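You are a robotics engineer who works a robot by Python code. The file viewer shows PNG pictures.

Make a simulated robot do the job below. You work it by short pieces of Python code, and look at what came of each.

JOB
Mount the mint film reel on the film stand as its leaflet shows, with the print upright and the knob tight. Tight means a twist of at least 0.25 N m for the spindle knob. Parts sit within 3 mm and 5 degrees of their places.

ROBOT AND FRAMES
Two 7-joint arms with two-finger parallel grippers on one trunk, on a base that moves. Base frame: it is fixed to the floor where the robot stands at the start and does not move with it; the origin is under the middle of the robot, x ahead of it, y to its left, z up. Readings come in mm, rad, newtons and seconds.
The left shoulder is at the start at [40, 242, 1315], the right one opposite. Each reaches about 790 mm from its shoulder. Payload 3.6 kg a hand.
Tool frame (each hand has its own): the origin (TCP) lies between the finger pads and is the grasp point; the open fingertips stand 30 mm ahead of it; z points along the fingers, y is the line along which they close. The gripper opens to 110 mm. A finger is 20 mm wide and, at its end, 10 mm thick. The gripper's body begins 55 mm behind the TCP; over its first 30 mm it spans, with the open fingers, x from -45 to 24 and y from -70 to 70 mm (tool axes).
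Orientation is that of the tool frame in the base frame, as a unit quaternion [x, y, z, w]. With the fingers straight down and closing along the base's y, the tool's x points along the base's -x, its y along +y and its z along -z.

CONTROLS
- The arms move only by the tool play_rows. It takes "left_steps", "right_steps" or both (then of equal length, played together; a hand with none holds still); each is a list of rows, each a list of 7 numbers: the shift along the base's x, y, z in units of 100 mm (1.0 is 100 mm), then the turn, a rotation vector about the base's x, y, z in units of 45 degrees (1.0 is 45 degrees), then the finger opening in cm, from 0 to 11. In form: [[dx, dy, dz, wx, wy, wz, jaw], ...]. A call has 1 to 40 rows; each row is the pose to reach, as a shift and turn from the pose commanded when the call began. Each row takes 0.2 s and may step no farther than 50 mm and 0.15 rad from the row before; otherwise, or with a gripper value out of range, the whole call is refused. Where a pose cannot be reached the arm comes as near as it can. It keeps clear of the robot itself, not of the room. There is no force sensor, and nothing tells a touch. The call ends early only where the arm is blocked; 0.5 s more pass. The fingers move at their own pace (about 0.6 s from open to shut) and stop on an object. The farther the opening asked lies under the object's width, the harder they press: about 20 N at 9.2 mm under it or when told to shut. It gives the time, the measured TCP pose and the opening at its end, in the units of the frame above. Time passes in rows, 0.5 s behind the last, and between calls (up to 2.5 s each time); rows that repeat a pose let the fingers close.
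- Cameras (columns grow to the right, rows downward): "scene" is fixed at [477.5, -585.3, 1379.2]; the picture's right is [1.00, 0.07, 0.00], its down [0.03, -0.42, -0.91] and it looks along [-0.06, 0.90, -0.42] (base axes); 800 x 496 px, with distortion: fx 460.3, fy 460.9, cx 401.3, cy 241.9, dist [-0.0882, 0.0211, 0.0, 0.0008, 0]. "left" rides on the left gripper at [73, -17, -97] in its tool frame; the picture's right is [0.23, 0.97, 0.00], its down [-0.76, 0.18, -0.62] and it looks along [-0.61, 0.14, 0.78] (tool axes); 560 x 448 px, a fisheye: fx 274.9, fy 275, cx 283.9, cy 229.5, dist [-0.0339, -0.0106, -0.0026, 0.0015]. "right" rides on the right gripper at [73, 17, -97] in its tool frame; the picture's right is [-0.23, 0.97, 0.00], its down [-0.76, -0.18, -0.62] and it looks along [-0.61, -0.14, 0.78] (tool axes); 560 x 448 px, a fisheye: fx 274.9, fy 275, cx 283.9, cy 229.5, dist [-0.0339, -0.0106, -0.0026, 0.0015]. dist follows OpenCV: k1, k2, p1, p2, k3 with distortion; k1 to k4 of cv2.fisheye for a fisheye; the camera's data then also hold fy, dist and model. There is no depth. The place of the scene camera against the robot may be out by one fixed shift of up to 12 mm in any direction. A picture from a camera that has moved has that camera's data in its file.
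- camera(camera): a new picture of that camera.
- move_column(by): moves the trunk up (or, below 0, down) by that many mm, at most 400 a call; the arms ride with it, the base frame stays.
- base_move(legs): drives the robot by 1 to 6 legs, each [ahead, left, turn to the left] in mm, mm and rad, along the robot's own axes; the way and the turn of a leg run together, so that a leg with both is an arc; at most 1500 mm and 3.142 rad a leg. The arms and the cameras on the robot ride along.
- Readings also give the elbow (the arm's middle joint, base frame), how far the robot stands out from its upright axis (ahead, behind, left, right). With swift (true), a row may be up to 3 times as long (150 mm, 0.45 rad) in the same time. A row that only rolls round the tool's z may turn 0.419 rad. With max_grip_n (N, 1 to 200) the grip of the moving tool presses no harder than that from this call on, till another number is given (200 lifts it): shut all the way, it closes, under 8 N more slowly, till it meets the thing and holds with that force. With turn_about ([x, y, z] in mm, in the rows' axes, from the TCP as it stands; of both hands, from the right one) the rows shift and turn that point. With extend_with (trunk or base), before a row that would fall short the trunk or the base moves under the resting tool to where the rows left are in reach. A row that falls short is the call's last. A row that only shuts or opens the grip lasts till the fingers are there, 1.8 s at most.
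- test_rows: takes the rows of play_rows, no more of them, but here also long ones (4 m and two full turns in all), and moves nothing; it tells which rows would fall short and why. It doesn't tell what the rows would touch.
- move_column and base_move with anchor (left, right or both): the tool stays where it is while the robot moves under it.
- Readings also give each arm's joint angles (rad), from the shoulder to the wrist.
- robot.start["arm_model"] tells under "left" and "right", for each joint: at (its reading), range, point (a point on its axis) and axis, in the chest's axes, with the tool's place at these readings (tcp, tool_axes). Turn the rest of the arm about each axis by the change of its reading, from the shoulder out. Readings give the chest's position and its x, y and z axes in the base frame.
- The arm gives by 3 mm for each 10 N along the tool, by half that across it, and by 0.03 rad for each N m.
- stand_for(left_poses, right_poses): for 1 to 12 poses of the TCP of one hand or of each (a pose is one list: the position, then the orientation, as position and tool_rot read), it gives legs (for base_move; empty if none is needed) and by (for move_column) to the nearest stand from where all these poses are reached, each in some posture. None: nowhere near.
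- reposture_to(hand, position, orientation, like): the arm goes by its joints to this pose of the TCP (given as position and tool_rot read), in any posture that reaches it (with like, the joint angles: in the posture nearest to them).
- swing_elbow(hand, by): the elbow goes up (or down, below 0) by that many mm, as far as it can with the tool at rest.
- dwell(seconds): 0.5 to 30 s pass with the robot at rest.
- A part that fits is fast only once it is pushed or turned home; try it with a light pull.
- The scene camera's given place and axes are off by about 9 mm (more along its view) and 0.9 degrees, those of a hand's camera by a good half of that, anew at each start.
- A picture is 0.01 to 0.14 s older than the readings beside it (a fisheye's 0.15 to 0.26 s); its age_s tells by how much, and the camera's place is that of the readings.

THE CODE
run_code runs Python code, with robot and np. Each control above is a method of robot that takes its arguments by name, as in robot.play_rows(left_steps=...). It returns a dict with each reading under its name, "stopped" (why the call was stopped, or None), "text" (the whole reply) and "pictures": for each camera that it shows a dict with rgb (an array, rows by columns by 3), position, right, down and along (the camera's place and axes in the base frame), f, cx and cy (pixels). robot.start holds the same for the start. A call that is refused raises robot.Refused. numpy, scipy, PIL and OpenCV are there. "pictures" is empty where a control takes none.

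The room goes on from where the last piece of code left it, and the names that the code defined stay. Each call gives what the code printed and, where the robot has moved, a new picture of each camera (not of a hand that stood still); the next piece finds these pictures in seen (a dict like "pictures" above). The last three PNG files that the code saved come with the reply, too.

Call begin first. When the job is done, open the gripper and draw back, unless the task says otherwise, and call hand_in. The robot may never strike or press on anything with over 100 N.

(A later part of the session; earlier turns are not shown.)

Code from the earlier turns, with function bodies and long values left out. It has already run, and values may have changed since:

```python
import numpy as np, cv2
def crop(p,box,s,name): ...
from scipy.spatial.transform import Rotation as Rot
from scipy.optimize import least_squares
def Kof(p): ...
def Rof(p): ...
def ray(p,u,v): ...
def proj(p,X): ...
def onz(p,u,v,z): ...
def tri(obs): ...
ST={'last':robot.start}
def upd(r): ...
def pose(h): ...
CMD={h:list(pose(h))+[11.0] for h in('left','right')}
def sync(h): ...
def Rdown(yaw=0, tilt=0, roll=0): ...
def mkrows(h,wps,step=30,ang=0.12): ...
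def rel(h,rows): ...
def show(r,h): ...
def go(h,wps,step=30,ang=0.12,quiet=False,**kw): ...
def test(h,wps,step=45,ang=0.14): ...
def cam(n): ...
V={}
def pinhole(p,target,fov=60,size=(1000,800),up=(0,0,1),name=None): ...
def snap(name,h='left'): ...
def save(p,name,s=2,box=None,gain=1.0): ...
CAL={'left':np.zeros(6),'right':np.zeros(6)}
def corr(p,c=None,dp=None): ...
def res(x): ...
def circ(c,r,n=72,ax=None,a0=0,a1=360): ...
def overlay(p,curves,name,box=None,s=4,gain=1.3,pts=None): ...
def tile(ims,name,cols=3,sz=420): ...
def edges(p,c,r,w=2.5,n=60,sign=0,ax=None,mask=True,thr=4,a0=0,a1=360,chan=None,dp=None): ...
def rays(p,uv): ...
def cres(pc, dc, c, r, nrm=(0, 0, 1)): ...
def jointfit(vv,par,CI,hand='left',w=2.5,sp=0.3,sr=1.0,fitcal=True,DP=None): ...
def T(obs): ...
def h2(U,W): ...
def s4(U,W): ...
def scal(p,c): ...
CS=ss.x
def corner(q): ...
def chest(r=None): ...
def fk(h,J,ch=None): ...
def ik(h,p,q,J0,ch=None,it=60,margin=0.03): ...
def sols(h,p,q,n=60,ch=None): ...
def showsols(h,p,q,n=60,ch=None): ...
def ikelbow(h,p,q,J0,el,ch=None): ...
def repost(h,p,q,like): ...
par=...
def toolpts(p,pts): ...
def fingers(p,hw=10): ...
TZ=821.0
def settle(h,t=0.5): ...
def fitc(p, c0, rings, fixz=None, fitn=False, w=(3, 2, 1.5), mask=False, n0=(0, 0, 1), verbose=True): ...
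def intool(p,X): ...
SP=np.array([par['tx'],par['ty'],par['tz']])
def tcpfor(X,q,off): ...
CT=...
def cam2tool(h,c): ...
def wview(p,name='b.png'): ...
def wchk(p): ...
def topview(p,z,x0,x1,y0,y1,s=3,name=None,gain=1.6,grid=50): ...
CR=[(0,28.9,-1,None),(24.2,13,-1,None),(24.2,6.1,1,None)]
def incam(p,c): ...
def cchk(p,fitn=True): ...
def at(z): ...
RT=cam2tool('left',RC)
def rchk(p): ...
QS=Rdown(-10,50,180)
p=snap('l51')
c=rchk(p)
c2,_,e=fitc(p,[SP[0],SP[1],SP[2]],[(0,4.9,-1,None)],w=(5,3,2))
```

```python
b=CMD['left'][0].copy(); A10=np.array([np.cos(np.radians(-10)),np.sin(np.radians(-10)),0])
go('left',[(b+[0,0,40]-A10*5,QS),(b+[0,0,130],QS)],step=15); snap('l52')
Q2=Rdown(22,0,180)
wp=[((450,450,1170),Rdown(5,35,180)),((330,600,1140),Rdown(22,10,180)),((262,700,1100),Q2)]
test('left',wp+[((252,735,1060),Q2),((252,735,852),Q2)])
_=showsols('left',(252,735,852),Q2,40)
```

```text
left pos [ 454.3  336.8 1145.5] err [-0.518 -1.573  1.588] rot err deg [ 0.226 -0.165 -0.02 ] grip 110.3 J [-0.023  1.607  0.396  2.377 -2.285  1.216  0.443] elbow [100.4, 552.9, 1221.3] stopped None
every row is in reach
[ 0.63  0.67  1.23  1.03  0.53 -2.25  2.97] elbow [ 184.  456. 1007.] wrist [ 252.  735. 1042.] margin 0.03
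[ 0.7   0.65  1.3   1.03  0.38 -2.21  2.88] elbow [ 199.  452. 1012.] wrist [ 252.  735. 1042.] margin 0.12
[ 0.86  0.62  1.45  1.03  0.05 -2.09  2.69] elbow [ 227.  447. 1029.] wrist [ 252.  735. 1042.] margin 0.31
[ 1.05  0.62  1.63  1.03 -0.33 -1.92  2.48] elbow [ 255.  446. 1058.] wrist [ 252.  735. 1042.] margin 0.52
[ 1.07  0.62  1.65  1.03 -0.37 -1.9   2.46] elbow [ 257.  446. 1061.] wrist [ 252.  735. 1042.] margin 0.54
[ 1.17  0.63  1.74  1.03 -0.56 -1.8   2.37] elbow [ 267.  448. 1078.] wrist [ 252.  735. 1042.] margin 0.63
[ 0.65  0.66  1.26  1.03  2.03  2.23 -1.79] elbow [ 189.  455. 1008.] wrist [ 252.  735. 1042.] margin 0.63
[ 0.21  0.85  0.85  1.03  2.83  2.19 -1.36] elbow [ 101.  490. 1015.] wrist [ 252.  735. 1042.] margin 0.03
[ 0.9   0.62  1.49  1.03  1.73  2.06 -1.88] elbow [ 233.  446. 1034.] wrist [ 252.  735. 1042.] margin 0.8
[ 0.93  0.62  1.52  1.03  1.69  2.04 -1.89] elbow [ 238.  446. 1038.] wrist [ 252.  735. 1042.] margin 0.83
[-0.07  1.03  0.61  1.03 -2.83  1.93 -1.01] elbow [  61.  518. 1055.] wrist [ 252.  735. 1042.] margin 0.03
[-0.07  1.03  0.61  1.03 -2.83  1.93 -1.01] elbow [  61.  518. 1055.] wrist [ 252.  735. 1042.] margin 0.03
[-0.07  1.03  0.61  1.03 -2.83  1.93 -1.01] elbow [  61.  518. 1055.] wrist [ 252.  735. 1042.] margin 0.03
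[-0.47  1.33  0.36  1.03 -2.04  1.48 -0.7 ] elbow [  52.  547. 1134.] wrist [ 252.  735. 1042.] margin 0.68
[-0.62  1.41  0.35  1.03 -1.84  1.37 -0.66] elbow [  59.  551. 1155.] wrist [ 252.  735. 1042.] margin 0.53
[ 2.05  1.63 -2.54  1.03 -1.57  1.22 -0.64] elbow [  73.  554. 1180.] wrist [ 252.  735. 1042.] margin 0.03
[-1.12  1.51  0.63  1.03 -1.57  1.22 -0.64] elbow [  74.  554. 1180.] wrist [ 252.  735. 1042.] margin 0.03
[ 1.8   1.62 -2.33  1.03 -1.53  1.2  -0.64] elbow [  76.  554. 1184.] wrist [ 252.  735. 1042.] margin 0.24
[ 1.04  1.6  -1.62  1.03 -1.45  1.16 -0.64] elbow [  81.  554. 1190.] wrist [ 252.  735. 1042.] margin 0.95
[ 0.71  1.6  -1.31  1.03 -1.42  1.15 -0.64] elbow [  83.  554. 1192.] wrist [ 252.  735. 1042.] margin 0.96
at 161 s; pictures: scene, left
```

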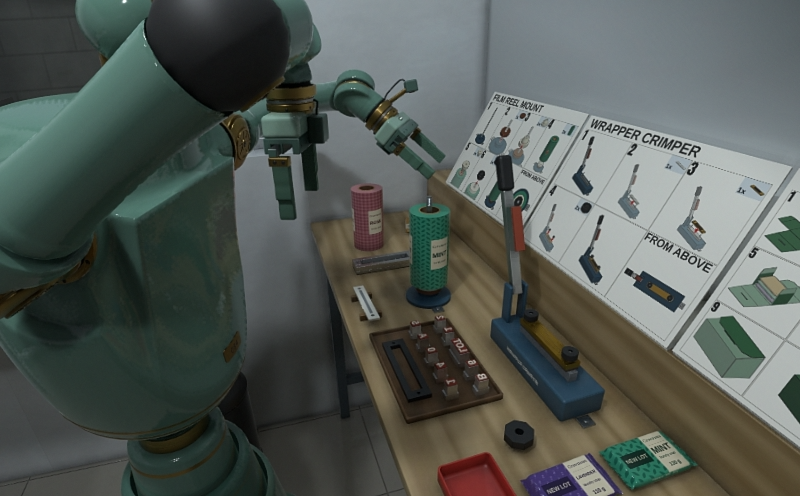

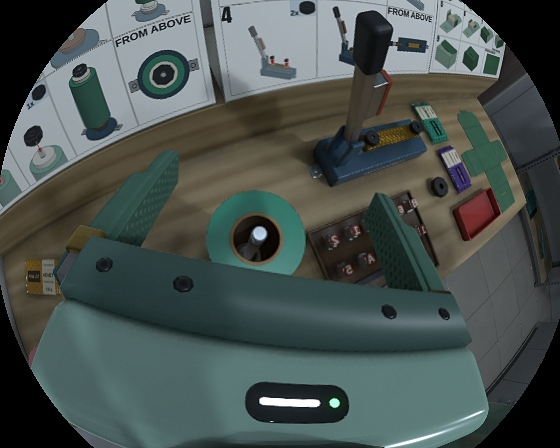

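```python
wp[0]=(wp[0][0],wp[0][1],7.2)
go('left',wp[:2],step=25); settle('left'); snap('l53')
go('left',wp[2:],step=25); settle('left'); snap('l54')
save(V['l53'],'a.png',2,(0,0,560,300),1.4)
```

```text
left pos [ 329.   601.  1139.2] err [-1.   1.  -0.8] rot err deg [-0.296  0.008 -0.148] grip 71.9 J [-0.497  1.384  1.213  1.721 -2.813  2.642 -0.777] elbow [60.0, 554.2, 1171.6] stopped None
left pos [ 328.8  600.9 1139.1] err [-1.2  0.9 -0.9] rot err deg [-0.05  -0.061 -0.131] grip 71.9 J [-0.499  1.386  1.213  1.723 -2.815  2.642 -0.777] elbow [60.0, 554.2, 1171.6] stopped None
left pos [ 261.   700.  1101.7] err [-1.   0.   1.7] rot err deg [-0.069 -0.247 -0.212] grip 71.9 J [-0.871  1.358  1.466  1.346 -2.871  2.616 -1.173] elbow [35.8, 552.1, 1184.4] stopped None
left pos [ 261.2  699.8 1101.7] err [-0.8 -0.2  1.7] rot err deg [ 0.022 -0.112 -0.099] grip 71.9 J [-0.871  1.358  1.466  1.349 -2.873  2.615 -1.169] elbow [35.6, 552.7, 1181.7] stopped None
at 166 s; pictures: scene, left, a.png
```

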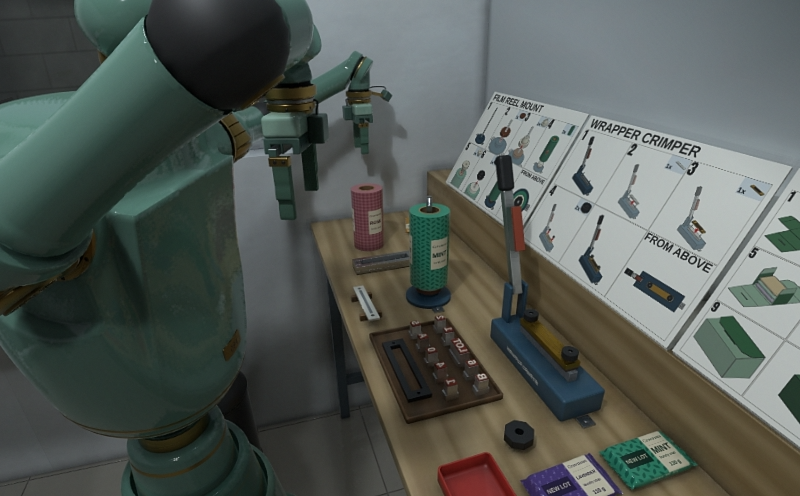

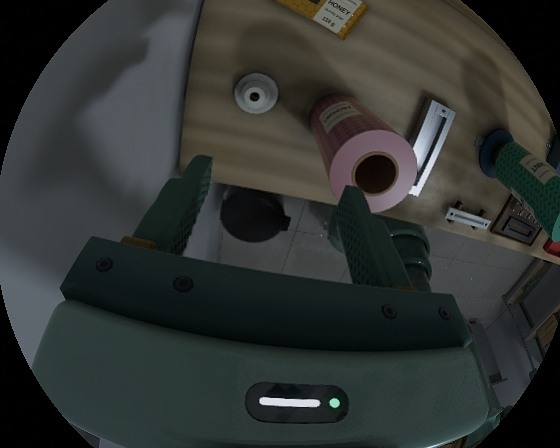

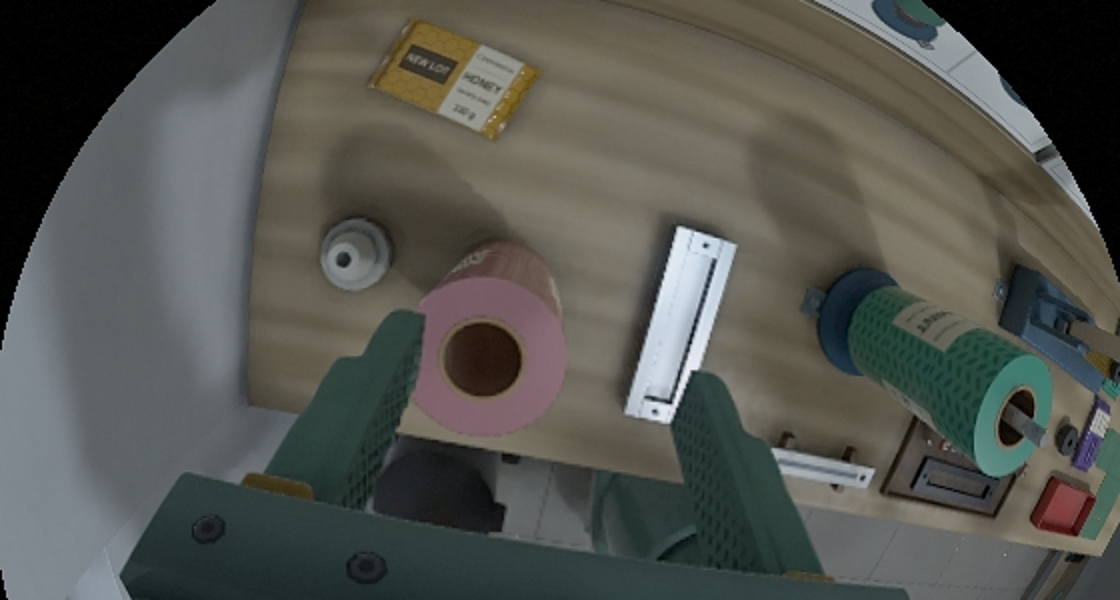

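```python
c0=T([('l53',*h2(343,260)),('l54',255,97)]); print(c0)
for v in('l53','l54'):
    c,n_,e=fitc(V[v],onz(corr(V[v]),*( (255,97) if v=='l54' else h2(343,260)),855.4)-[0,0,24.2],CR,fixz=831.2)
C2=c.copy()
wl=[onz(corr(V['l54']),*uv,821) for uv in[(180,165),(186,90),(200,15)]]; print(wl)
nw=np.array([0.379,-0.925,0]); print('wall gap',[(C2-w_)@nw for w_ in wl],'rose gap',np.linalg.norm((C2-[par['rx'],par['ry'],0])[:2])-43)
p2=np.array([C2[0],C2[1],TZ+1.0+30])
test('left',[(p2+[0,0,220],Q2),(p2,Q2)],step=20)
```

```text
(array([253.165, 729.639, 857.882]), array([0.146, 0.146]))
fit [253.066 730.556 831.2  ] n [0. 0. 1.] pts [72, 64, 32] med 0.13
fit [252.656 730.877 831.2  ] n [0. 0. 1.] pts [72, 59, 32] med 0.09
[array([ 91.743, 772.281, 821.   ]), array([204.671, 819.638, 821.   ]), array([311.243, 862.926, 821.   ])]
wall gap [np.float64(99.28509171765528), np.float64(100.28992410857023), np.float64(99.94050741895053)] rose gap 81.33814447466942
every row is in reach
at 166 s; pictures: scene
```

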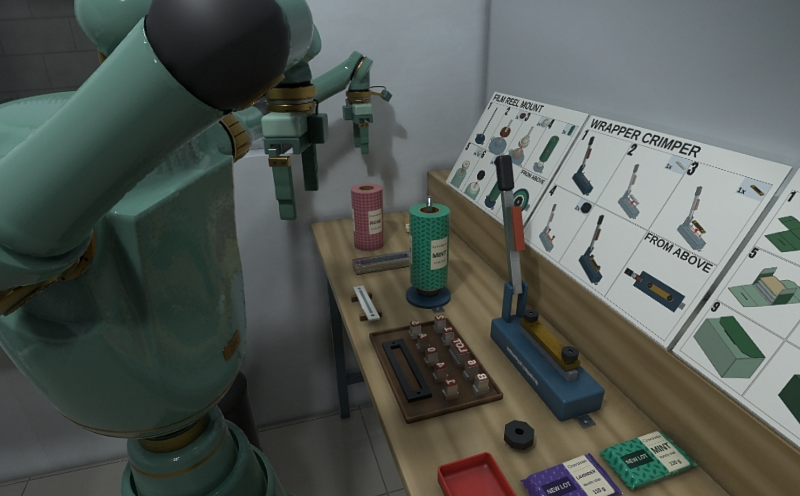

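```python
def armov(p,h,name,s=6,box=None):
    J=ST['last'][h+'_joint angles']; tp,q,pts,axs=fk(h,J); w=pts[5]
    cur=[w+np.outer(np.linspace(-150,0,16),axs[4]*np.sign(axs[4]@(w-pts[3]))),w+np.outer(np.linspace(-80,80,17),axs[5]),w+np.outer(np.linspace(0,1,20),tp-w)]
    print('wrist',w,'ax6',axs[5])
    return overlay(p,cur,name,box,s,1.5)
S2c=scal(cam('scene'),CS); armov(S2c,'left','a.png',8,(300,35,410,165));
```

```text
wrist [ 259.733  701.028 1292.301] ax6 [-0.868  0.017  0.497]
at 166 s; pictures: a.png
```

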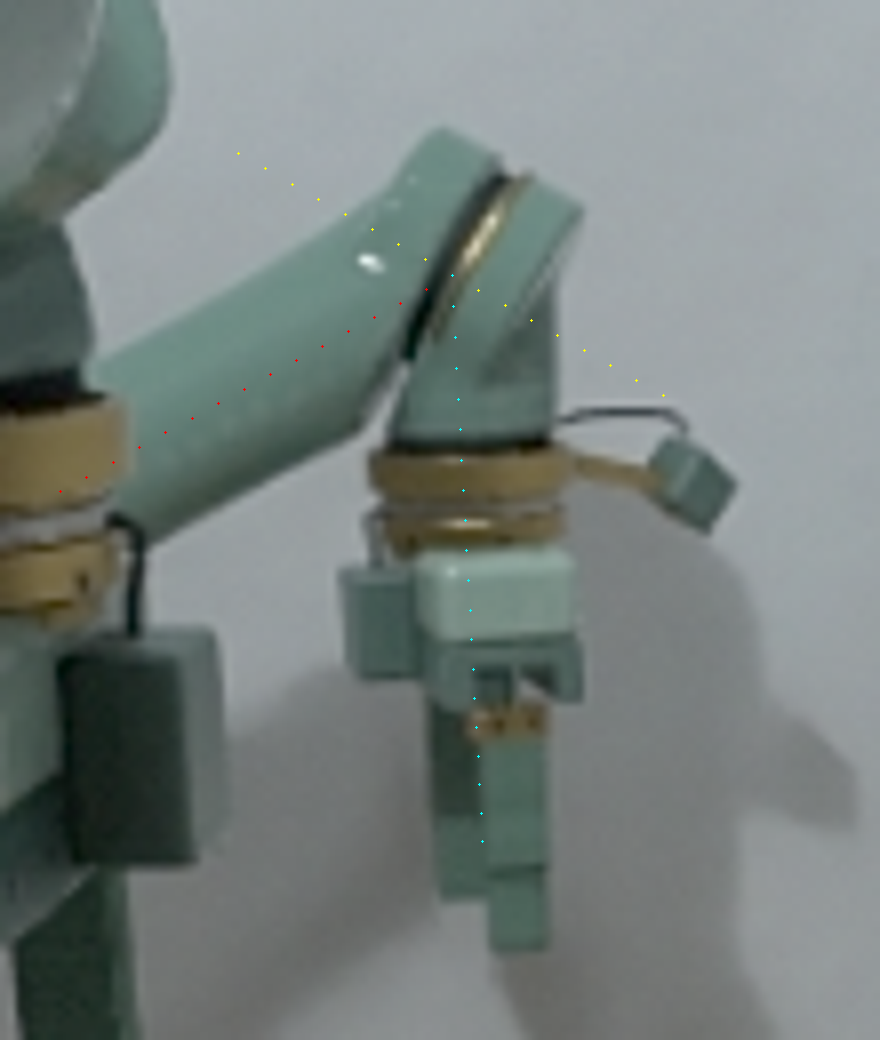

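```python
go('left',[(p2+[0,0,220],Q2),(p2+[0,0,130],Q2)],step=18); snap('l55')
go('left',[(p2+[0,0,45],Q2)],step=15); settle('left'); p=snap('l56')
c,n_,e=fitc(p,C2,CR)
overlay(p,[circ(c,28.9),circ(c+[0,0,24.2],13),circ(c+[0,0,24.2],6.1,24)],'a.png',s=8,gain=1.6,pts=e);
```

```text
left pos [251.9 732.1 980.4] err [-0.756  1.223 -1.6  ] rot err deg [ 0.022 -0.112 -0.099] grip 71.9 J [-0.745  1.286  1.072  1.229 -2.489  2.056 -0.901] elbow [27.5, 548.2, 1150.0] stopped None
left pos [252.6 730.2 897.2] err [-0.056 -0.677  0.2  ] rot err deg [ 0.022 -0.112 -0.099] grip 71.9 J [-0.557  1.251  0.707  1.155 -2.332  1.761 -0.773] elbow [32.7, 543.7, 1126.9] stopped None
left pos [252.7 730.4 896.8] err [ 0.044 -0.477 -0.2  ] rot err deg [ 0.022 -0.112 -0.099] grip 71.9 J [-0.555  1.251  0.703  1.154 -2.332  1.759 -0.773] elbow [32.7, 543.7, 1126.9] stopped None
fit [253.076 732.372 830.582] n [0. 0. 1.] pts [70, 44, 32] med 0.15
at 171 s; pictures: scene, left, a.png
```

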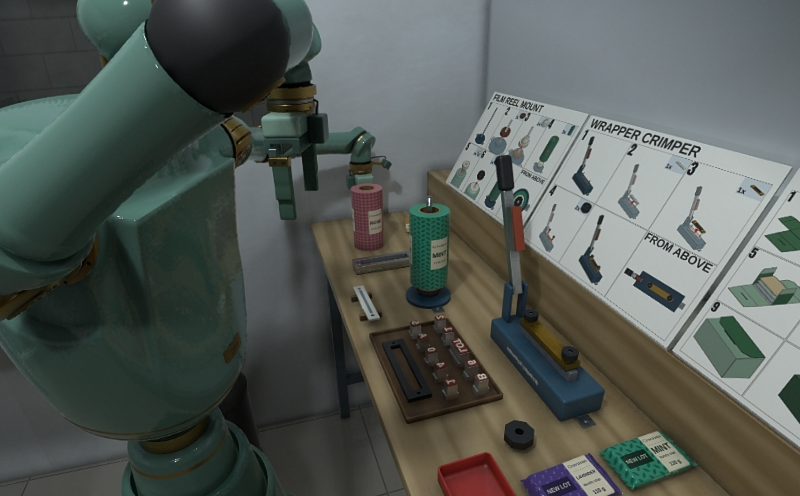

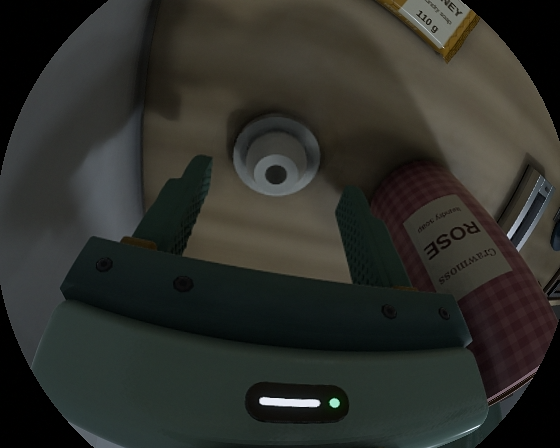

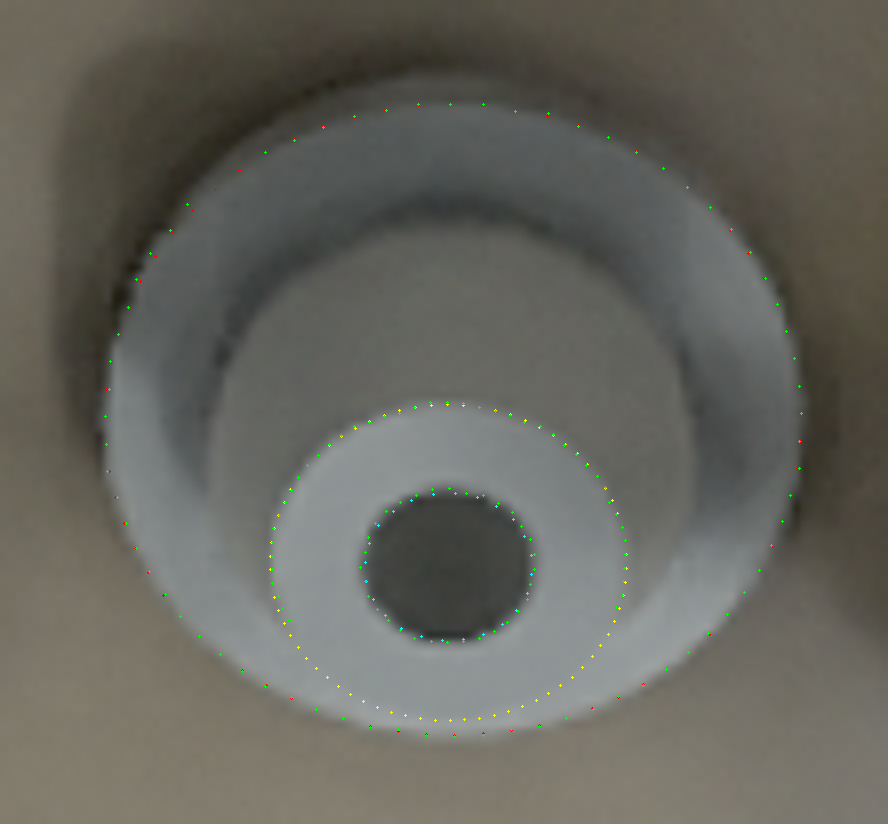

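```python
p2=np.array([252.9,731.3,TZ+1.0+30])
go('left',[(p2+[0,0,8],Q2)],step=10,quiet=True); go('left',[(p2,Q2)],step=3); settle('left'); p=snap('l57')
c,n_,e=fitc(p,C2,CR); print(cam2tool('left',incam(p,c)))
go('left',[(None,None,6.2),(None,None,6.2),(None,None,0),(None,None,0),(None,None,0)],max_grip_n=20); settle('left'); p=snap('l58')
c,n_,e=fitc(p,c,CR,fitn=True); print(cam2tool('left',incam(p,c)))
go('left',[(p2+[0,0,30],Q2)],step=6); settle('left'); p=snap('l59')
c,n_,e=fitc(p,c+[0,0,30],CR,fitn=True); C2C=incam(p,c); C2T=cam2tool('left',C2C); print(C2T)
tile([V[v]['rgb'][120:280,190:360] for v in('l57','l58','l59')],'a.png',3,510)
```

```text
left pos [254.5 731.9 852.4] err [1.6 0.6 0.4] rot err deg [ 0.022 -0.112 -0.099] grip 71.9 J [-0.389  1.236  0.464  1.063 -2.269  1.623 -0.749] elbow [45.9, 538.9, 1110.2] stopped None
left pos [254.4 732.  852.5] err [1.5 0.7 0.5] rot err deg [ 0.022 -0.112 -0.099] grip 71.9 J [-0.391  1.236  0.466  1.063 -2.269  1.623 -0.749] elbow [45.9, 538.9, 1110.2] stopped None
fit [251.281 731.205 831.215] n [0. 0. 1.] pts [61, 37, 32] med 0.24
[-0.992  0.01  21.309]
left pos [252.5 731.1 852.8] err [-0.4 -0.2  0.8] rot err deg [ 0.022 -0.112 -0.099] grip 55.6 J [-0.394  1.236  0.466  1.066 -2.269  1.625 -0.747] elbow [44.4, 541.4, 1111.1] stopped None
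left pos [252.5 731.1 852.9] err [-0.4 -0.2  0.9] rot err deg [ 0.022 -0.112 -0.099] grip 55.6 J [-0.394  1.236  0.466  1.066 -2.269  1.625 -0.747] elbow [44.4, 541.4, 1111.1] stopped None
fit [251.386 729.856 830.774] n [0.008 0.006 1.   ] pts [50, 48, 32] med 0.21
[-0.679 -0.226 20.959]
left pos [252.9 730.9 882.1] err [ 0.  -0.4  0.1] rot err deg [ 0.022 -0.112 -0.099] grip 55.6 J [-0.518  1.257  0.623  1.122 -2.286  1.7   -0.757] elbow [40.9, 547.4, 1124.9] stopped None
left pos [252.8 730.9 881.8] err [-0.1 -0.4 -0.2] rot err deg [ 0.022 -0.112 -0.099] grip 55.6 J [-0.518  1.257  0.621  1.122 -2.286  1.7   -0.757] elbow [40.9, 547.4, 1124.9] stopped None
fit [253.772 730.964 861.415] n [0.011 0.004 1.   ] pts [27, 48, 32] med 0.24
[-0.431 -0.281 20.625]
at 177 s; pictures: scene, left, a.png
```

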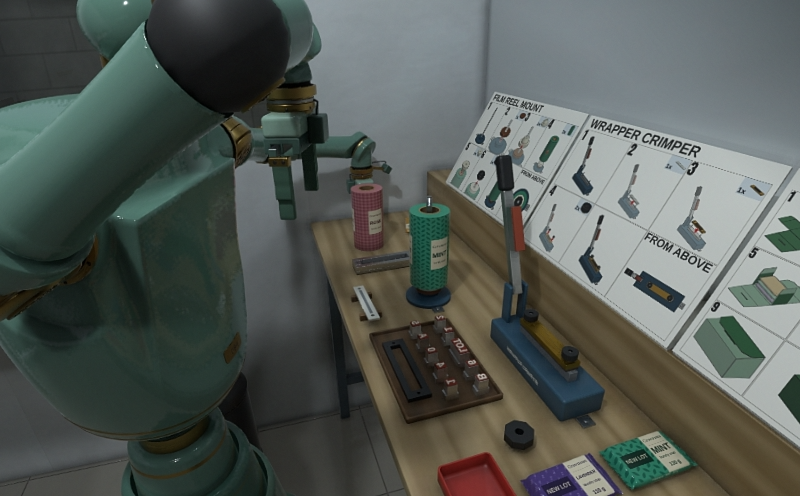

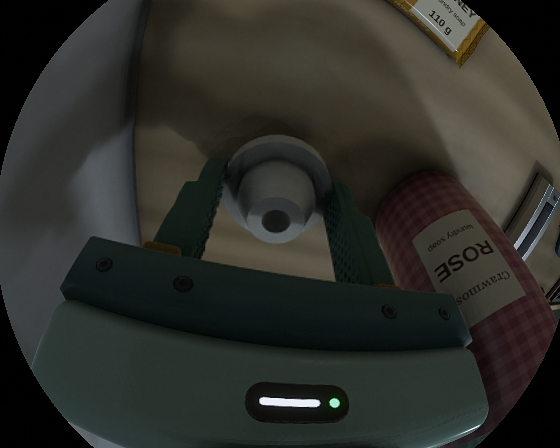

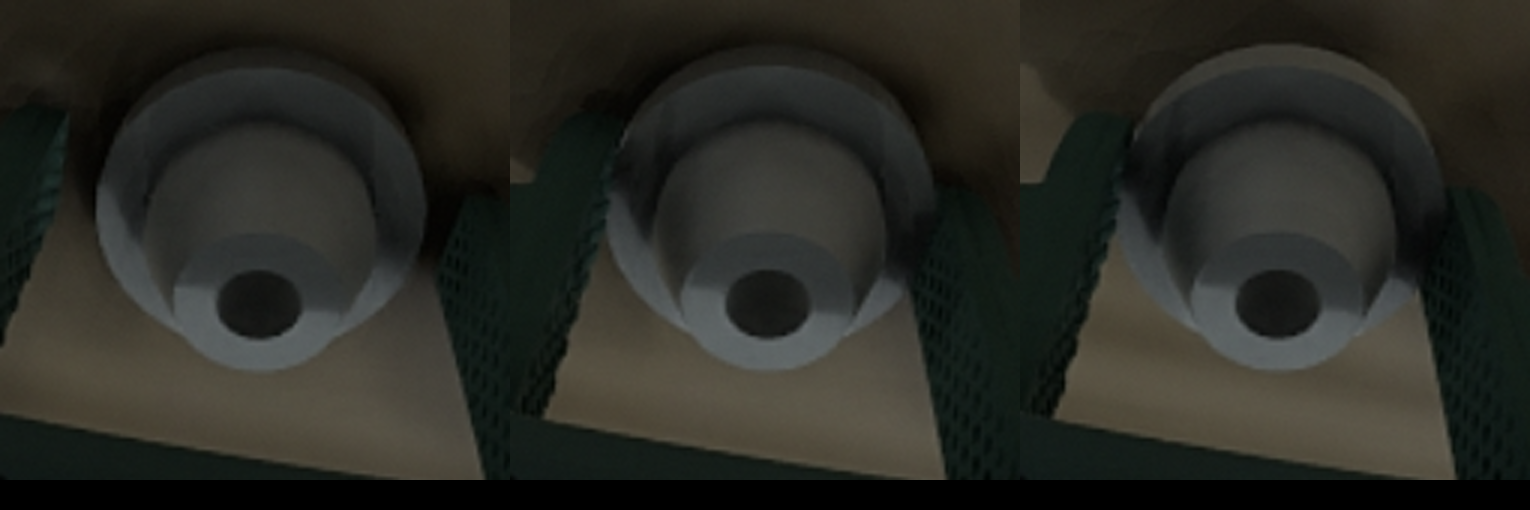

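```python
wp=[(p2+[0,0,215],Q2),((300,660,1090),Rdown(22,15,180)),((380,540,1150),Rdown(10,40,180)),((400,430,1200),Rdown(-15,60,180))]
test('left',wp)
go('left',wp[:1],step=18); go('left',wp[1:],step=22); p=snap('l60')
```

```text
every row is in reach
left pos [ 253.   731.8 1067.5] err [0.1 0.5 0.5] rot err deg [-0.091 -0.134 -0.099] grip 55.6 J [-0.941  1.365  1.44   1.208 -2.686  2.377 -1.107] elbow [36.3, 551.4, 1181.3] stopped None
left pos [ 400.6  429.2 1200.2] err [ 0.6 -0.8  0.2] rot err deg [-0.026 -0.06  -0.142] grip 55.6 J [-0.178  1.121  1.035  2.286 -2.108  1.578 -0.332] elbow [43.4, 532.5, 1090.4] stopped None
at 184 s; pictures: scene, left
```

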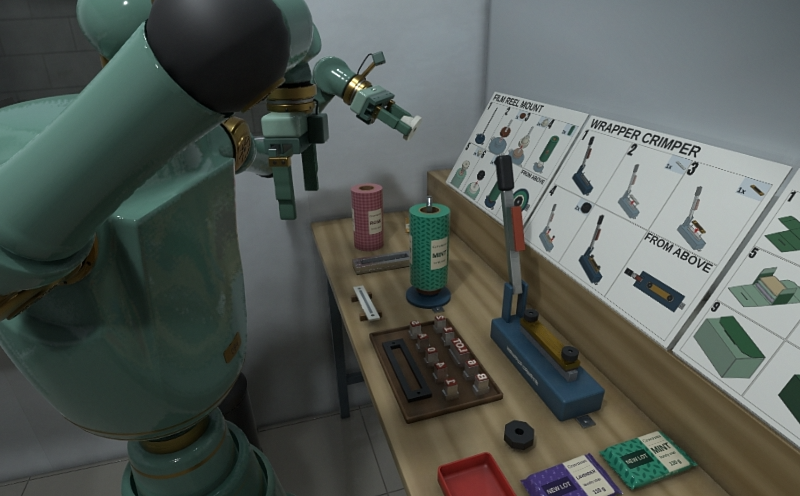

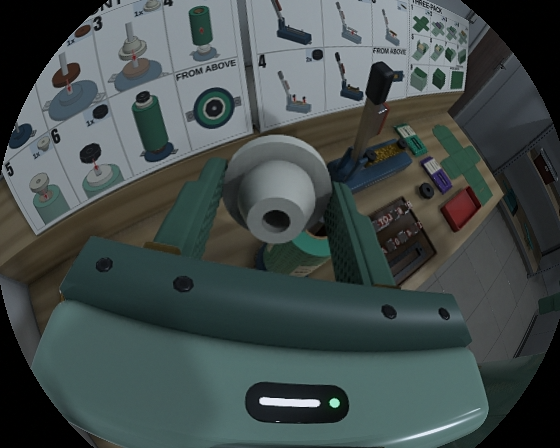

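```python
sync('right')
H=np.array([410,20,1240.])
QLH=Rdown(-90,90,180); QRH=Rot.from_euler('x',90,degrees=True)*Rdown(0,0,0)
print(QLH.as_matrix(),QRH.as_matrix())
pL=tcpfor(H,QLH,[-0.7,-0.2,31]); pR=tcpfor(H,QRH,[0,0,21.3])
wr=[((330,-50,1220),Rot.from_euler('x',40,degrees=True)*Rdown(0,0,0)),(pR-[0,110,0],QRH)]
test('right',wr+[(pR,QRH)])
wl=[((410,300,1240),Rdown(-45,75,180)),(pL+[0,60,0],QLH),(pL,QLH)]
test('left',wl)
```

```text
[[ 0. -1.  0.]
 [-0. -0. -1.]
 [ 1.  0. -0.]] [[-1.  0.  0.]
 [ 0.  0.  1.]
 [ 0.  1. -0.]]
every row is in reach
every row is in reach
at 184 s; pictures: scene
```

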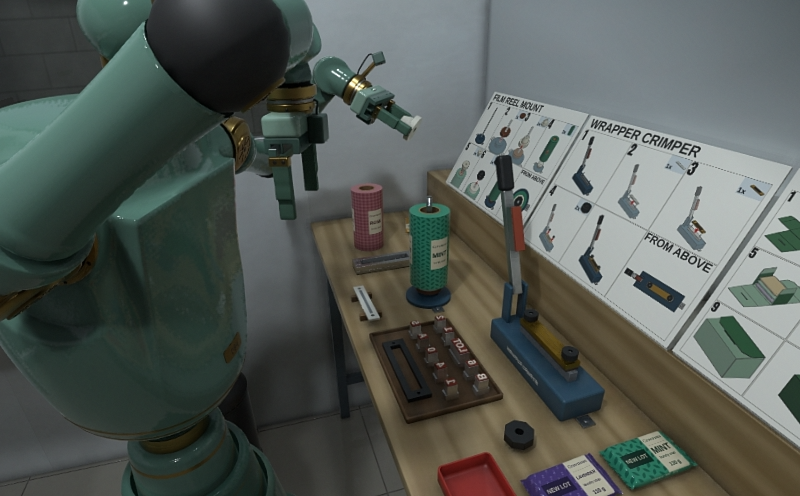

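```python
wr[0]=(wr[0][0],wr[0][1],7.6)
go('right',wr,step=25)
go('left',wl,step=25); settle('left'); upd(ST['last']); snap('l61'); snap('r1','right')
```

```text
right pos [ 410.2 -112.4 1240.2] err [ 0.2 -1.1  0.2] rot err deg [-0.162  0.081 -0.081] grip 76.1 J [ 1.134  1.018 -0.728  2.1   -0.841  0.874 -2.704] elbow [232.4, -498.6, 1121.7] stopped None
left pos [ 410.    48.8 1241.9] err [ 0.2 -2.2  1.2] rot err deg [-0.115 -0.     0.115] grip 55.8 J [ 1.018  0.665 -0.541  2.121 -1.398  0.979 -0.754] elbow [278.0, 421.9, 1057.3] stopped None
left pos [ 410.1   48.8 1241.8] err [ 0.3 -2.2  1.1] rot err deg [ 0.115 -0.     0.115] grip 55.8 J [ 1.018  0.667 -0.541  2.121 -1.398  0.979 -0.756] elbow [278.0, 421.9, 1057.3] stopped None
at 192 s; pictures: scene, right, left
```

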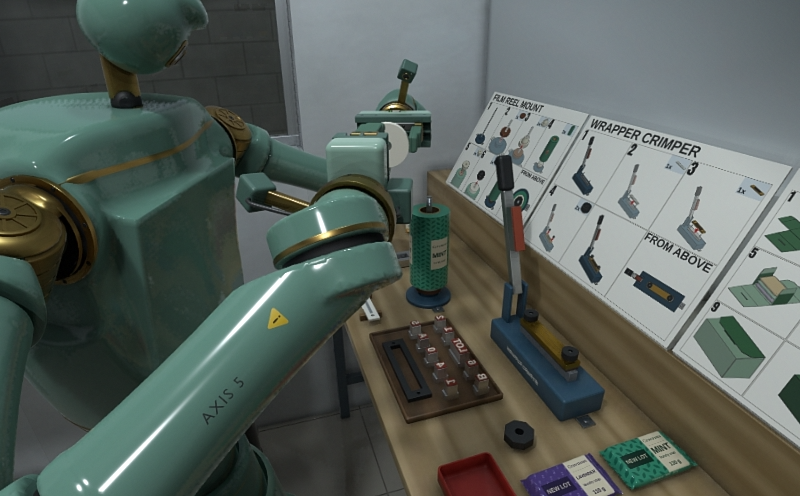

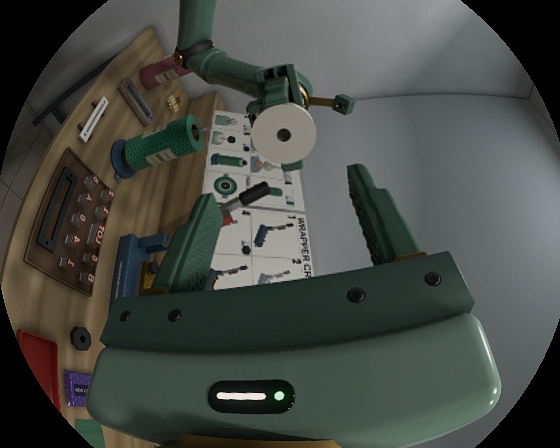

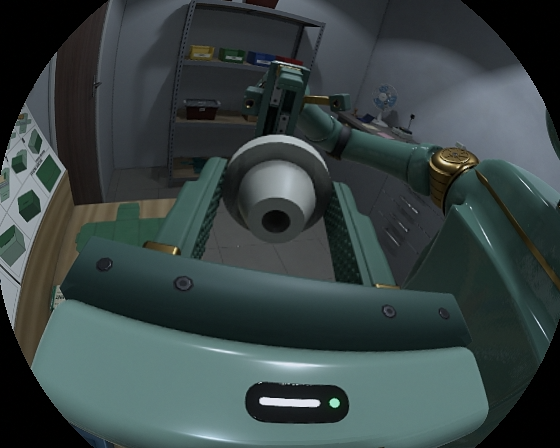

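```python
def Rz(d): return Rot.from_euler('z',d,degrees=True)
def Rx(d): return Rot.from_euler('x',d,degrees=True)
def Ry(d): return Rot.from_euler('y',d,degrees=True)
rv=[('r2',QRH*Rz(-50),85),('r3',Rx(-25)*QRH*Rz(-100),85),('r4',Rz(-20)*Rx(-30)*QRH*Rz(-50),95),('r5',Rz(20)*Rx(-25)*QRH*Rz(-10),85),('r6',QRH,65)]
wps=[(tcpfor(H,q,[0,0,d]),q) for n,q,d in rv]
J=np.array(ST['last']['right_joint angles'])
for p_,q in wps:
    J,ok=ik('right',p_,q,J); print(J.round(2),ok)
test('right',wps)
```

```text
[ 0.9   0.54 -0.34  2.12 -1.57  1.22 -2.97] False
[ 1.46  0.67 -0.69  1.99 -1.57  1.42 -2.97] False
[ 1.64  0.75 -0.76  2.23 -1.85  1.42 -2.5 ] True
[ 1.57  0.56 -0.84  1.62 -1.36  1.68 -2.95] True
[ 1.06  0.7  -0.61  2.12 -1.34  0.91 -2.33] True
right hand would fall short: row 6, 7, 8, 9, 10, 11, 12, 13, 14, 15, 16, 17, 18 (row 6: joint 7 at its end (1 is at the shoulder); short by 7.0 mm and 0.122 rad; another posture of the arm reaches the last pose; with extend_with the robot looks for a place from which the rows are in reach)
at 192 s; pictures: scene
```

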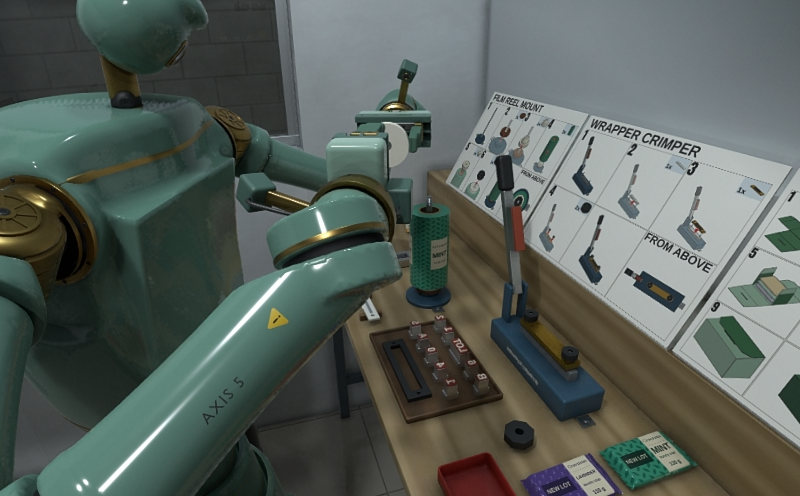

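```python
rv=[('r2',QRH*Rz(50),90),('r3',Rx(-25)*QRH*Rz(95),90),('r4',Rz(-20)*Rx(-25)*QRH*Rz(160),95),('r5',Rz(15)*Rx(-20)*QRH*Rz(60),90),('r6',QRH,70)]
wps=[(tcpfor(H,q,[0,0,d]),q) for n,q,d in rv]
r=test('right',wps)
if 'every row' in r['text']:
    for (n,_,_),w in zip(rv,wps):
        r=go('right',[w],step=20); upd(robot.dwell(seconds=.5)); snap(n,'right')
        if r['stopped']: break
    tile([V[n]['rgb'] for n in ['r1']+[a[0] for a in rv]],'a.png',3,560)
```

```text
every row is in reach
right pos [ 410.4  -71.2 1239.7] err [ 0.4 -1.2 -0.3] rot err deg [-0.039  0.122  0.108] grip 76.1 J [ 1.353  0.981 -1.007  2.119 -0.744  0.682 -1.819] elbow [255.7, -488.3, 1149.9] stopped None
right pos [ 411.1  -62.5 1276.8] err [ 1.1   -0.932 -1.236] rot err deg [-0.092  0.06   0.042] grip 76.1 J [ 1.986  0.913 -1.405  1.988 -0.956  0.972 -0.75 ] elbow [271.6, -469.4, 1270.7] stopped None
right pos [ 380.5  -60.3 1280.7] err [-0.052  0.607  0.551] rot err deg [ 0.075 -0.012 -0.262] grip 76.1 J [ 2.508  0.991 -1.862  2.302 -1.196  0.529  1.164] elbow [209.9, -490.5, 1337.0] stopped None
right pos [ 431.8  -60.8 1270.3] err [-0.089  0.891 -0.482] rot err deg [-0.042  0.006 -0.045] grip 76.1 J [ 1.716  0.766 -1.161  1.742 -0.963  1.316 -1.752] elbow [311.0, -436.0, 1218.3] stopped None
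right pos [ 409.2  -51.4 1239.5] err [-0.8 -1.4 -0.5] rot err deg [-0.243  0.     0.   ] grip 76.1 J [ 1.208  0.86  -0.852  2.121 -1.023  0.721 -2.498] elbow [270.3, -462.9, 1118.7] stopped None
at 208 s; pictures: scene, right, left, a.png
```

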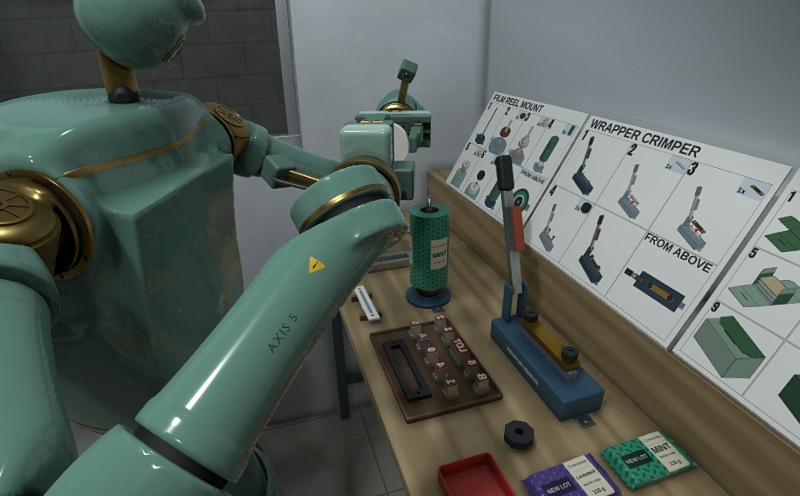

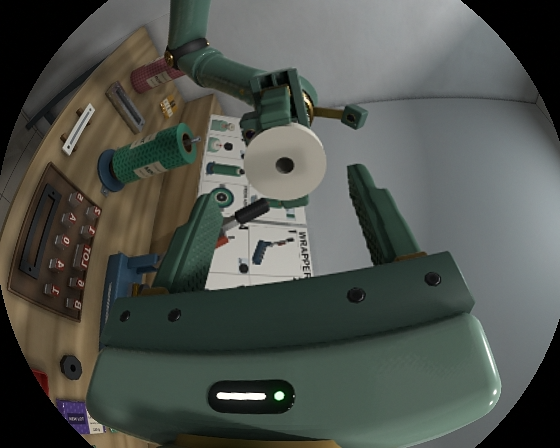

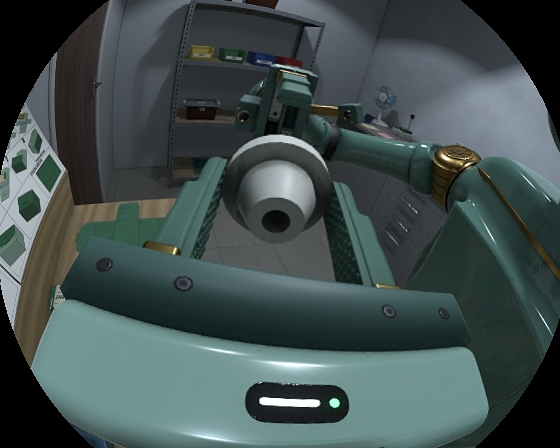

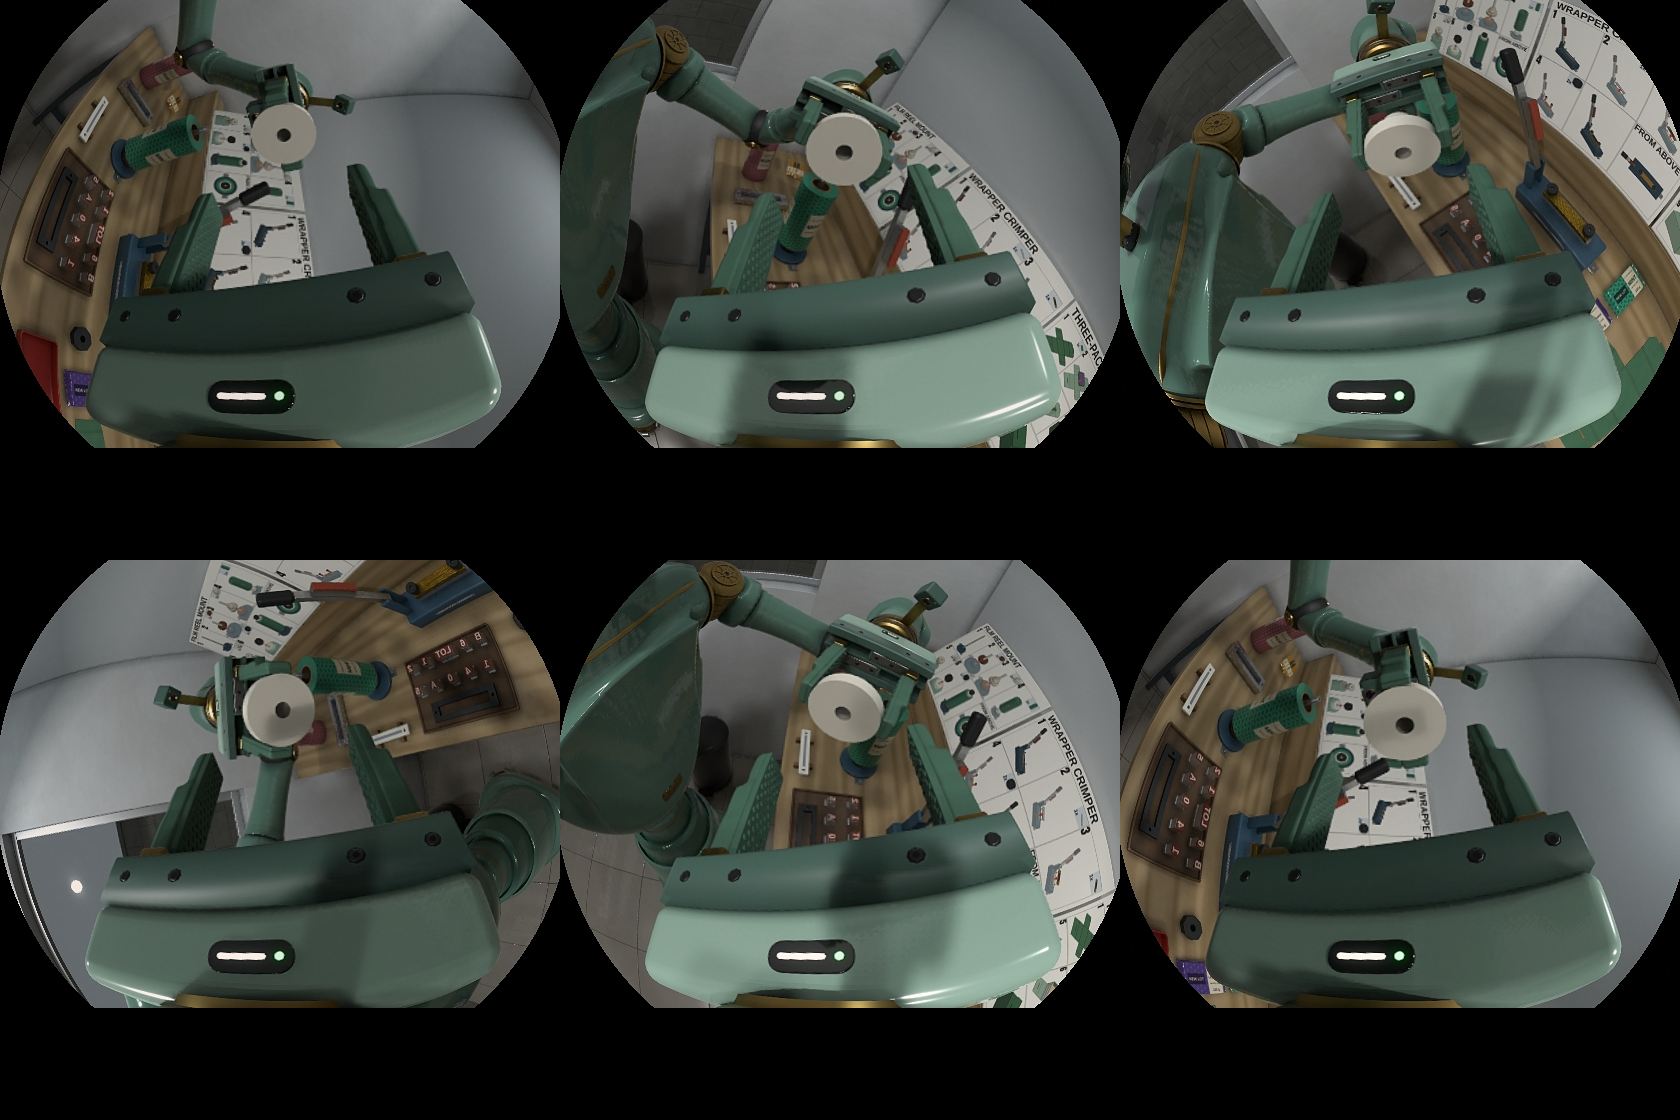

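```python
rvv=['r1','r2','r3','r4','r5','r6']
FR=[(0,28.9,-1,None),(0,6.2,1,None)]
NY=np.array([0,-1.,0]); AXY=Rx(90)
guess={'r1':(283,135),'r2':(284,152),'r3':(282,152),'r4':(283,149),'r5':(283,152),'r6':(285,165)}
ER={}
for v in rvv:
    p=V[v]; o,d=ray(corr(p),*guess[v]); c0=o+d*(H[1]-o[1])/d[1]
    c,n_,e=fitc(p,c0,FR,n0=NY,w=(3,2,1.5)); 
    ER[v]=[edges(p,c,r_,1.2,60 if r_>10 else 24,sg,AXY,False) for _,r_,sg,_ in FR]
RTop=np.array([461.2,337.8,1031.5])
tile([overlay(V[v],[circ(RTop,42.7),circ(RTop,19.8),circ([460.3,338.9,829],51.6),circ(SP,5,8),circ(H,28.9,ax=AXY)],None,s=4) for v in rvv],'a.png',3,520)
```

```text
fit [ 414.619   25.422 1238.177] n [ 0. -1.  0.] pts [51, 32] med 0.1
fit [ 410.903   26.122 1236.059] n [ 0. -1.  0.] pts [52, 32] med 0.12
fit [ 407.691   23.637 1236.103] n [ 0. -1.  0.] pts [45, 32] med 0.1
fit [ 408.543   28.219 1239.115] n [ 0. -1.  0.] pts [50, 32] med 0.17
fit [ 409.758   22.645 1233.704] n [ 0. -1.  0.] pts [49, 32] med 0.12
fit [ 416.69    26.051 1239.393] n [ 0. -1.  0.] pts [49, 32] med 0.15
at 208 s; pictures: a.png
```

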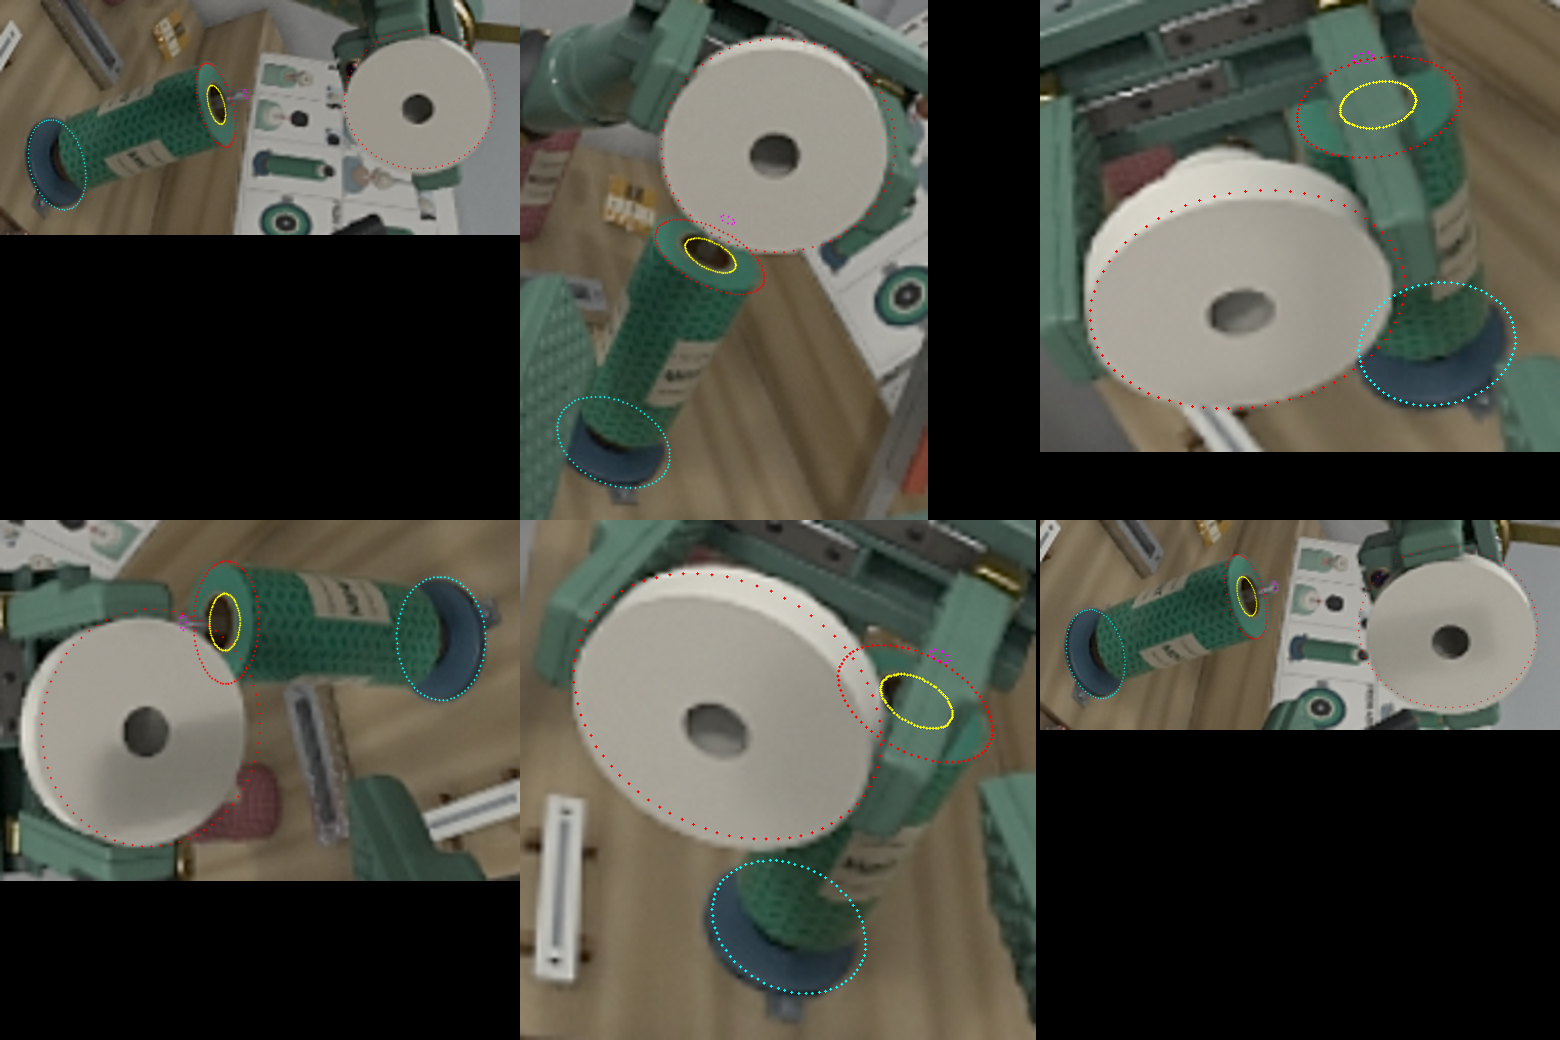

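```python
def calR(views,circles,DPR=None,w=2.0,Hs=1.0):
    # circles: name -> (centre, r, sign, chan, ax, normal, prior sigma, views)
    E={}
    for k,(c,r_,sg,ch,ax,nv,ps,vs_) in circles.items():
        for v in vs_:
            e=ER[v][0 if k=='fo' else 1] if k in('fo','fi') else edges(V[v],c,r_,w,48,sg,ax,False,4,chan=ch,dp=None if DPR is None else DPR[v])
            if len(e)>5: E[v,k]=rays(V[v],e)
    def f(x):
        c=x[:6]; dH=x[6:9]; dR=x[9:12]; dps=x[12:].reshape(-1,6)
        out=[c[:3]/4*.5,c[3:]/7*.5,dH/Hs*.8,dR/1.0*.8,(dps[:,:3]/0.6).ravel()*.8,(dps[:,3:]/1.5).ravel()*.8]
        pcs={v:corr(V[v],c,dps[i]) for i,v in enumerate(views)}
        for (v,k),dc in E.items():
            cc,r_,_,_,_,nv,_,_=circles[k]; cc=np.array(cc)+(dH if k[0]=='f' else dR if k[0]=='m' else 0)
            z=cres(pcs[v],dc,cc,r_,nv); out.append(np.sign(z)*np.sqrt(0.25*np.log1p(z*z/0.25)))
        return np.concatenate(out)
    s=least_squares(f,np.r_[CAL['right'],np.zeros(6),np.zeros(6*len(views))],max_nfev=60)
    CAL['right']=s.x[:6].copy(); print('cal',s.x[:6],'dH',s.x[6:9],'dR',s.x[9:12],'rms',np.sqrt(np.mean(s.fun**2)))
    return dict(zip(views,s.x[12:].reshape(-1,6))),s
CAL['right']=np.array([4.,0,-4,0,0,0])
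cs={'fo':(H,28.9,-1,None,AXY,NY,1,rvv),'fi':(H,6.2,1,None,AXY,NY,1,rvv)}
DPR,s_=calR(rvv,cs)
cs.update({'mo':(RTop,42.7,-1,(-1,1.5,0),None,(0,0,1),1,['r1','r2','r6','r4']),'mi':(RTop,19.8,1,None,None,(0,0,1),1,['r1','r2','r6','r4']),'so':([460.3,338.9,828],51.6,-1,(-1,0,1),None,(0,0,1),1,rvv)})
for w in(3,2,1.5): DPR,s_=calR(rvv,cs,DPR,w)
for v in rvv: print(v,DPR[v])
print(np.sqrt(np.diag(np.linalg.inv(s_.jac.T@s_.jac)))[:12]*.8)
RV=[V[v] for v in rvv]
CT['right']=(np.mean([intool(p,corr(p)['position']) for p in RV],0),Rot.concatenate([p['q'].inv()*Rot.from_matrix(Rof(corr(p))) for p in RV]).mean()); print(CT['right'][0])
def pnom(p):
    # camera placed by the hand reading and the fitted mount
    h=p['hand']; Rc=(p['q']*CT[h][1]).as_matrix(); o={k:v for k,v in p.items() if k!='hand'}
    o.update(position=p['tcp']+p['q'].apply(CT[h][0]),right=Rc[:,0],down=Rc[:,1],along=Rc[:,2]); return o
overlay(pnom(V['r6']),fingers(V['r6']),'a.png',(150,135,410,270),5,1.6);
```

```text
cal [ 5.888  1.581 -5.428 -6.282  7.29   2.996] dH [ 1.014 -0.299  1.356] dR [-0.  0.  0.] rms 0.23961470730651924
cal [ 5.295  2.596 -4.497 -4.709  4.494 -7.078] dH [0.95  0.679 1.264] dR [-0.033  1.312  1.762] rms 0.31507744368410273
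cal [ 5.318  2.575 -4.483 -4.694  4.697 -7.08 ] dH [0.963 0.709 1.301] dR [0.052 1.503 1.805] rms 0.2926354426169724
cal [ 5.317  2.556 -4.493 -4.65   4.802 -7.083] dH [0.96  0.7   1.312] dR [0.081 1.395 1.625] rms 0.27532334323400004
r1 [ 0.349  0.008  0.308 -0.124 -0.05  -0.373]
r2 [ 0.559 -0.209 -0.04   0.22  -0.281 -0.896]
r3 [ 0.042 -0.252 -0.408  0.263  0.218  0.113]
r4 [-0.581 -0.013  0.428  1.225  0.493  1.021]
r5 [0.132 0.79  0.742 1.199 0.506 0.169]
r6 [-1.006  0.159 -1.064  0.37  -0.451  0.111]
[0.378 0.37  0.699 0.932 0.939 1.574 0.286 0.558 0.348 0.353 0.811 0.501]
[  78.868   19.317 -101.167]
at 208 s; pictures: a.png
```

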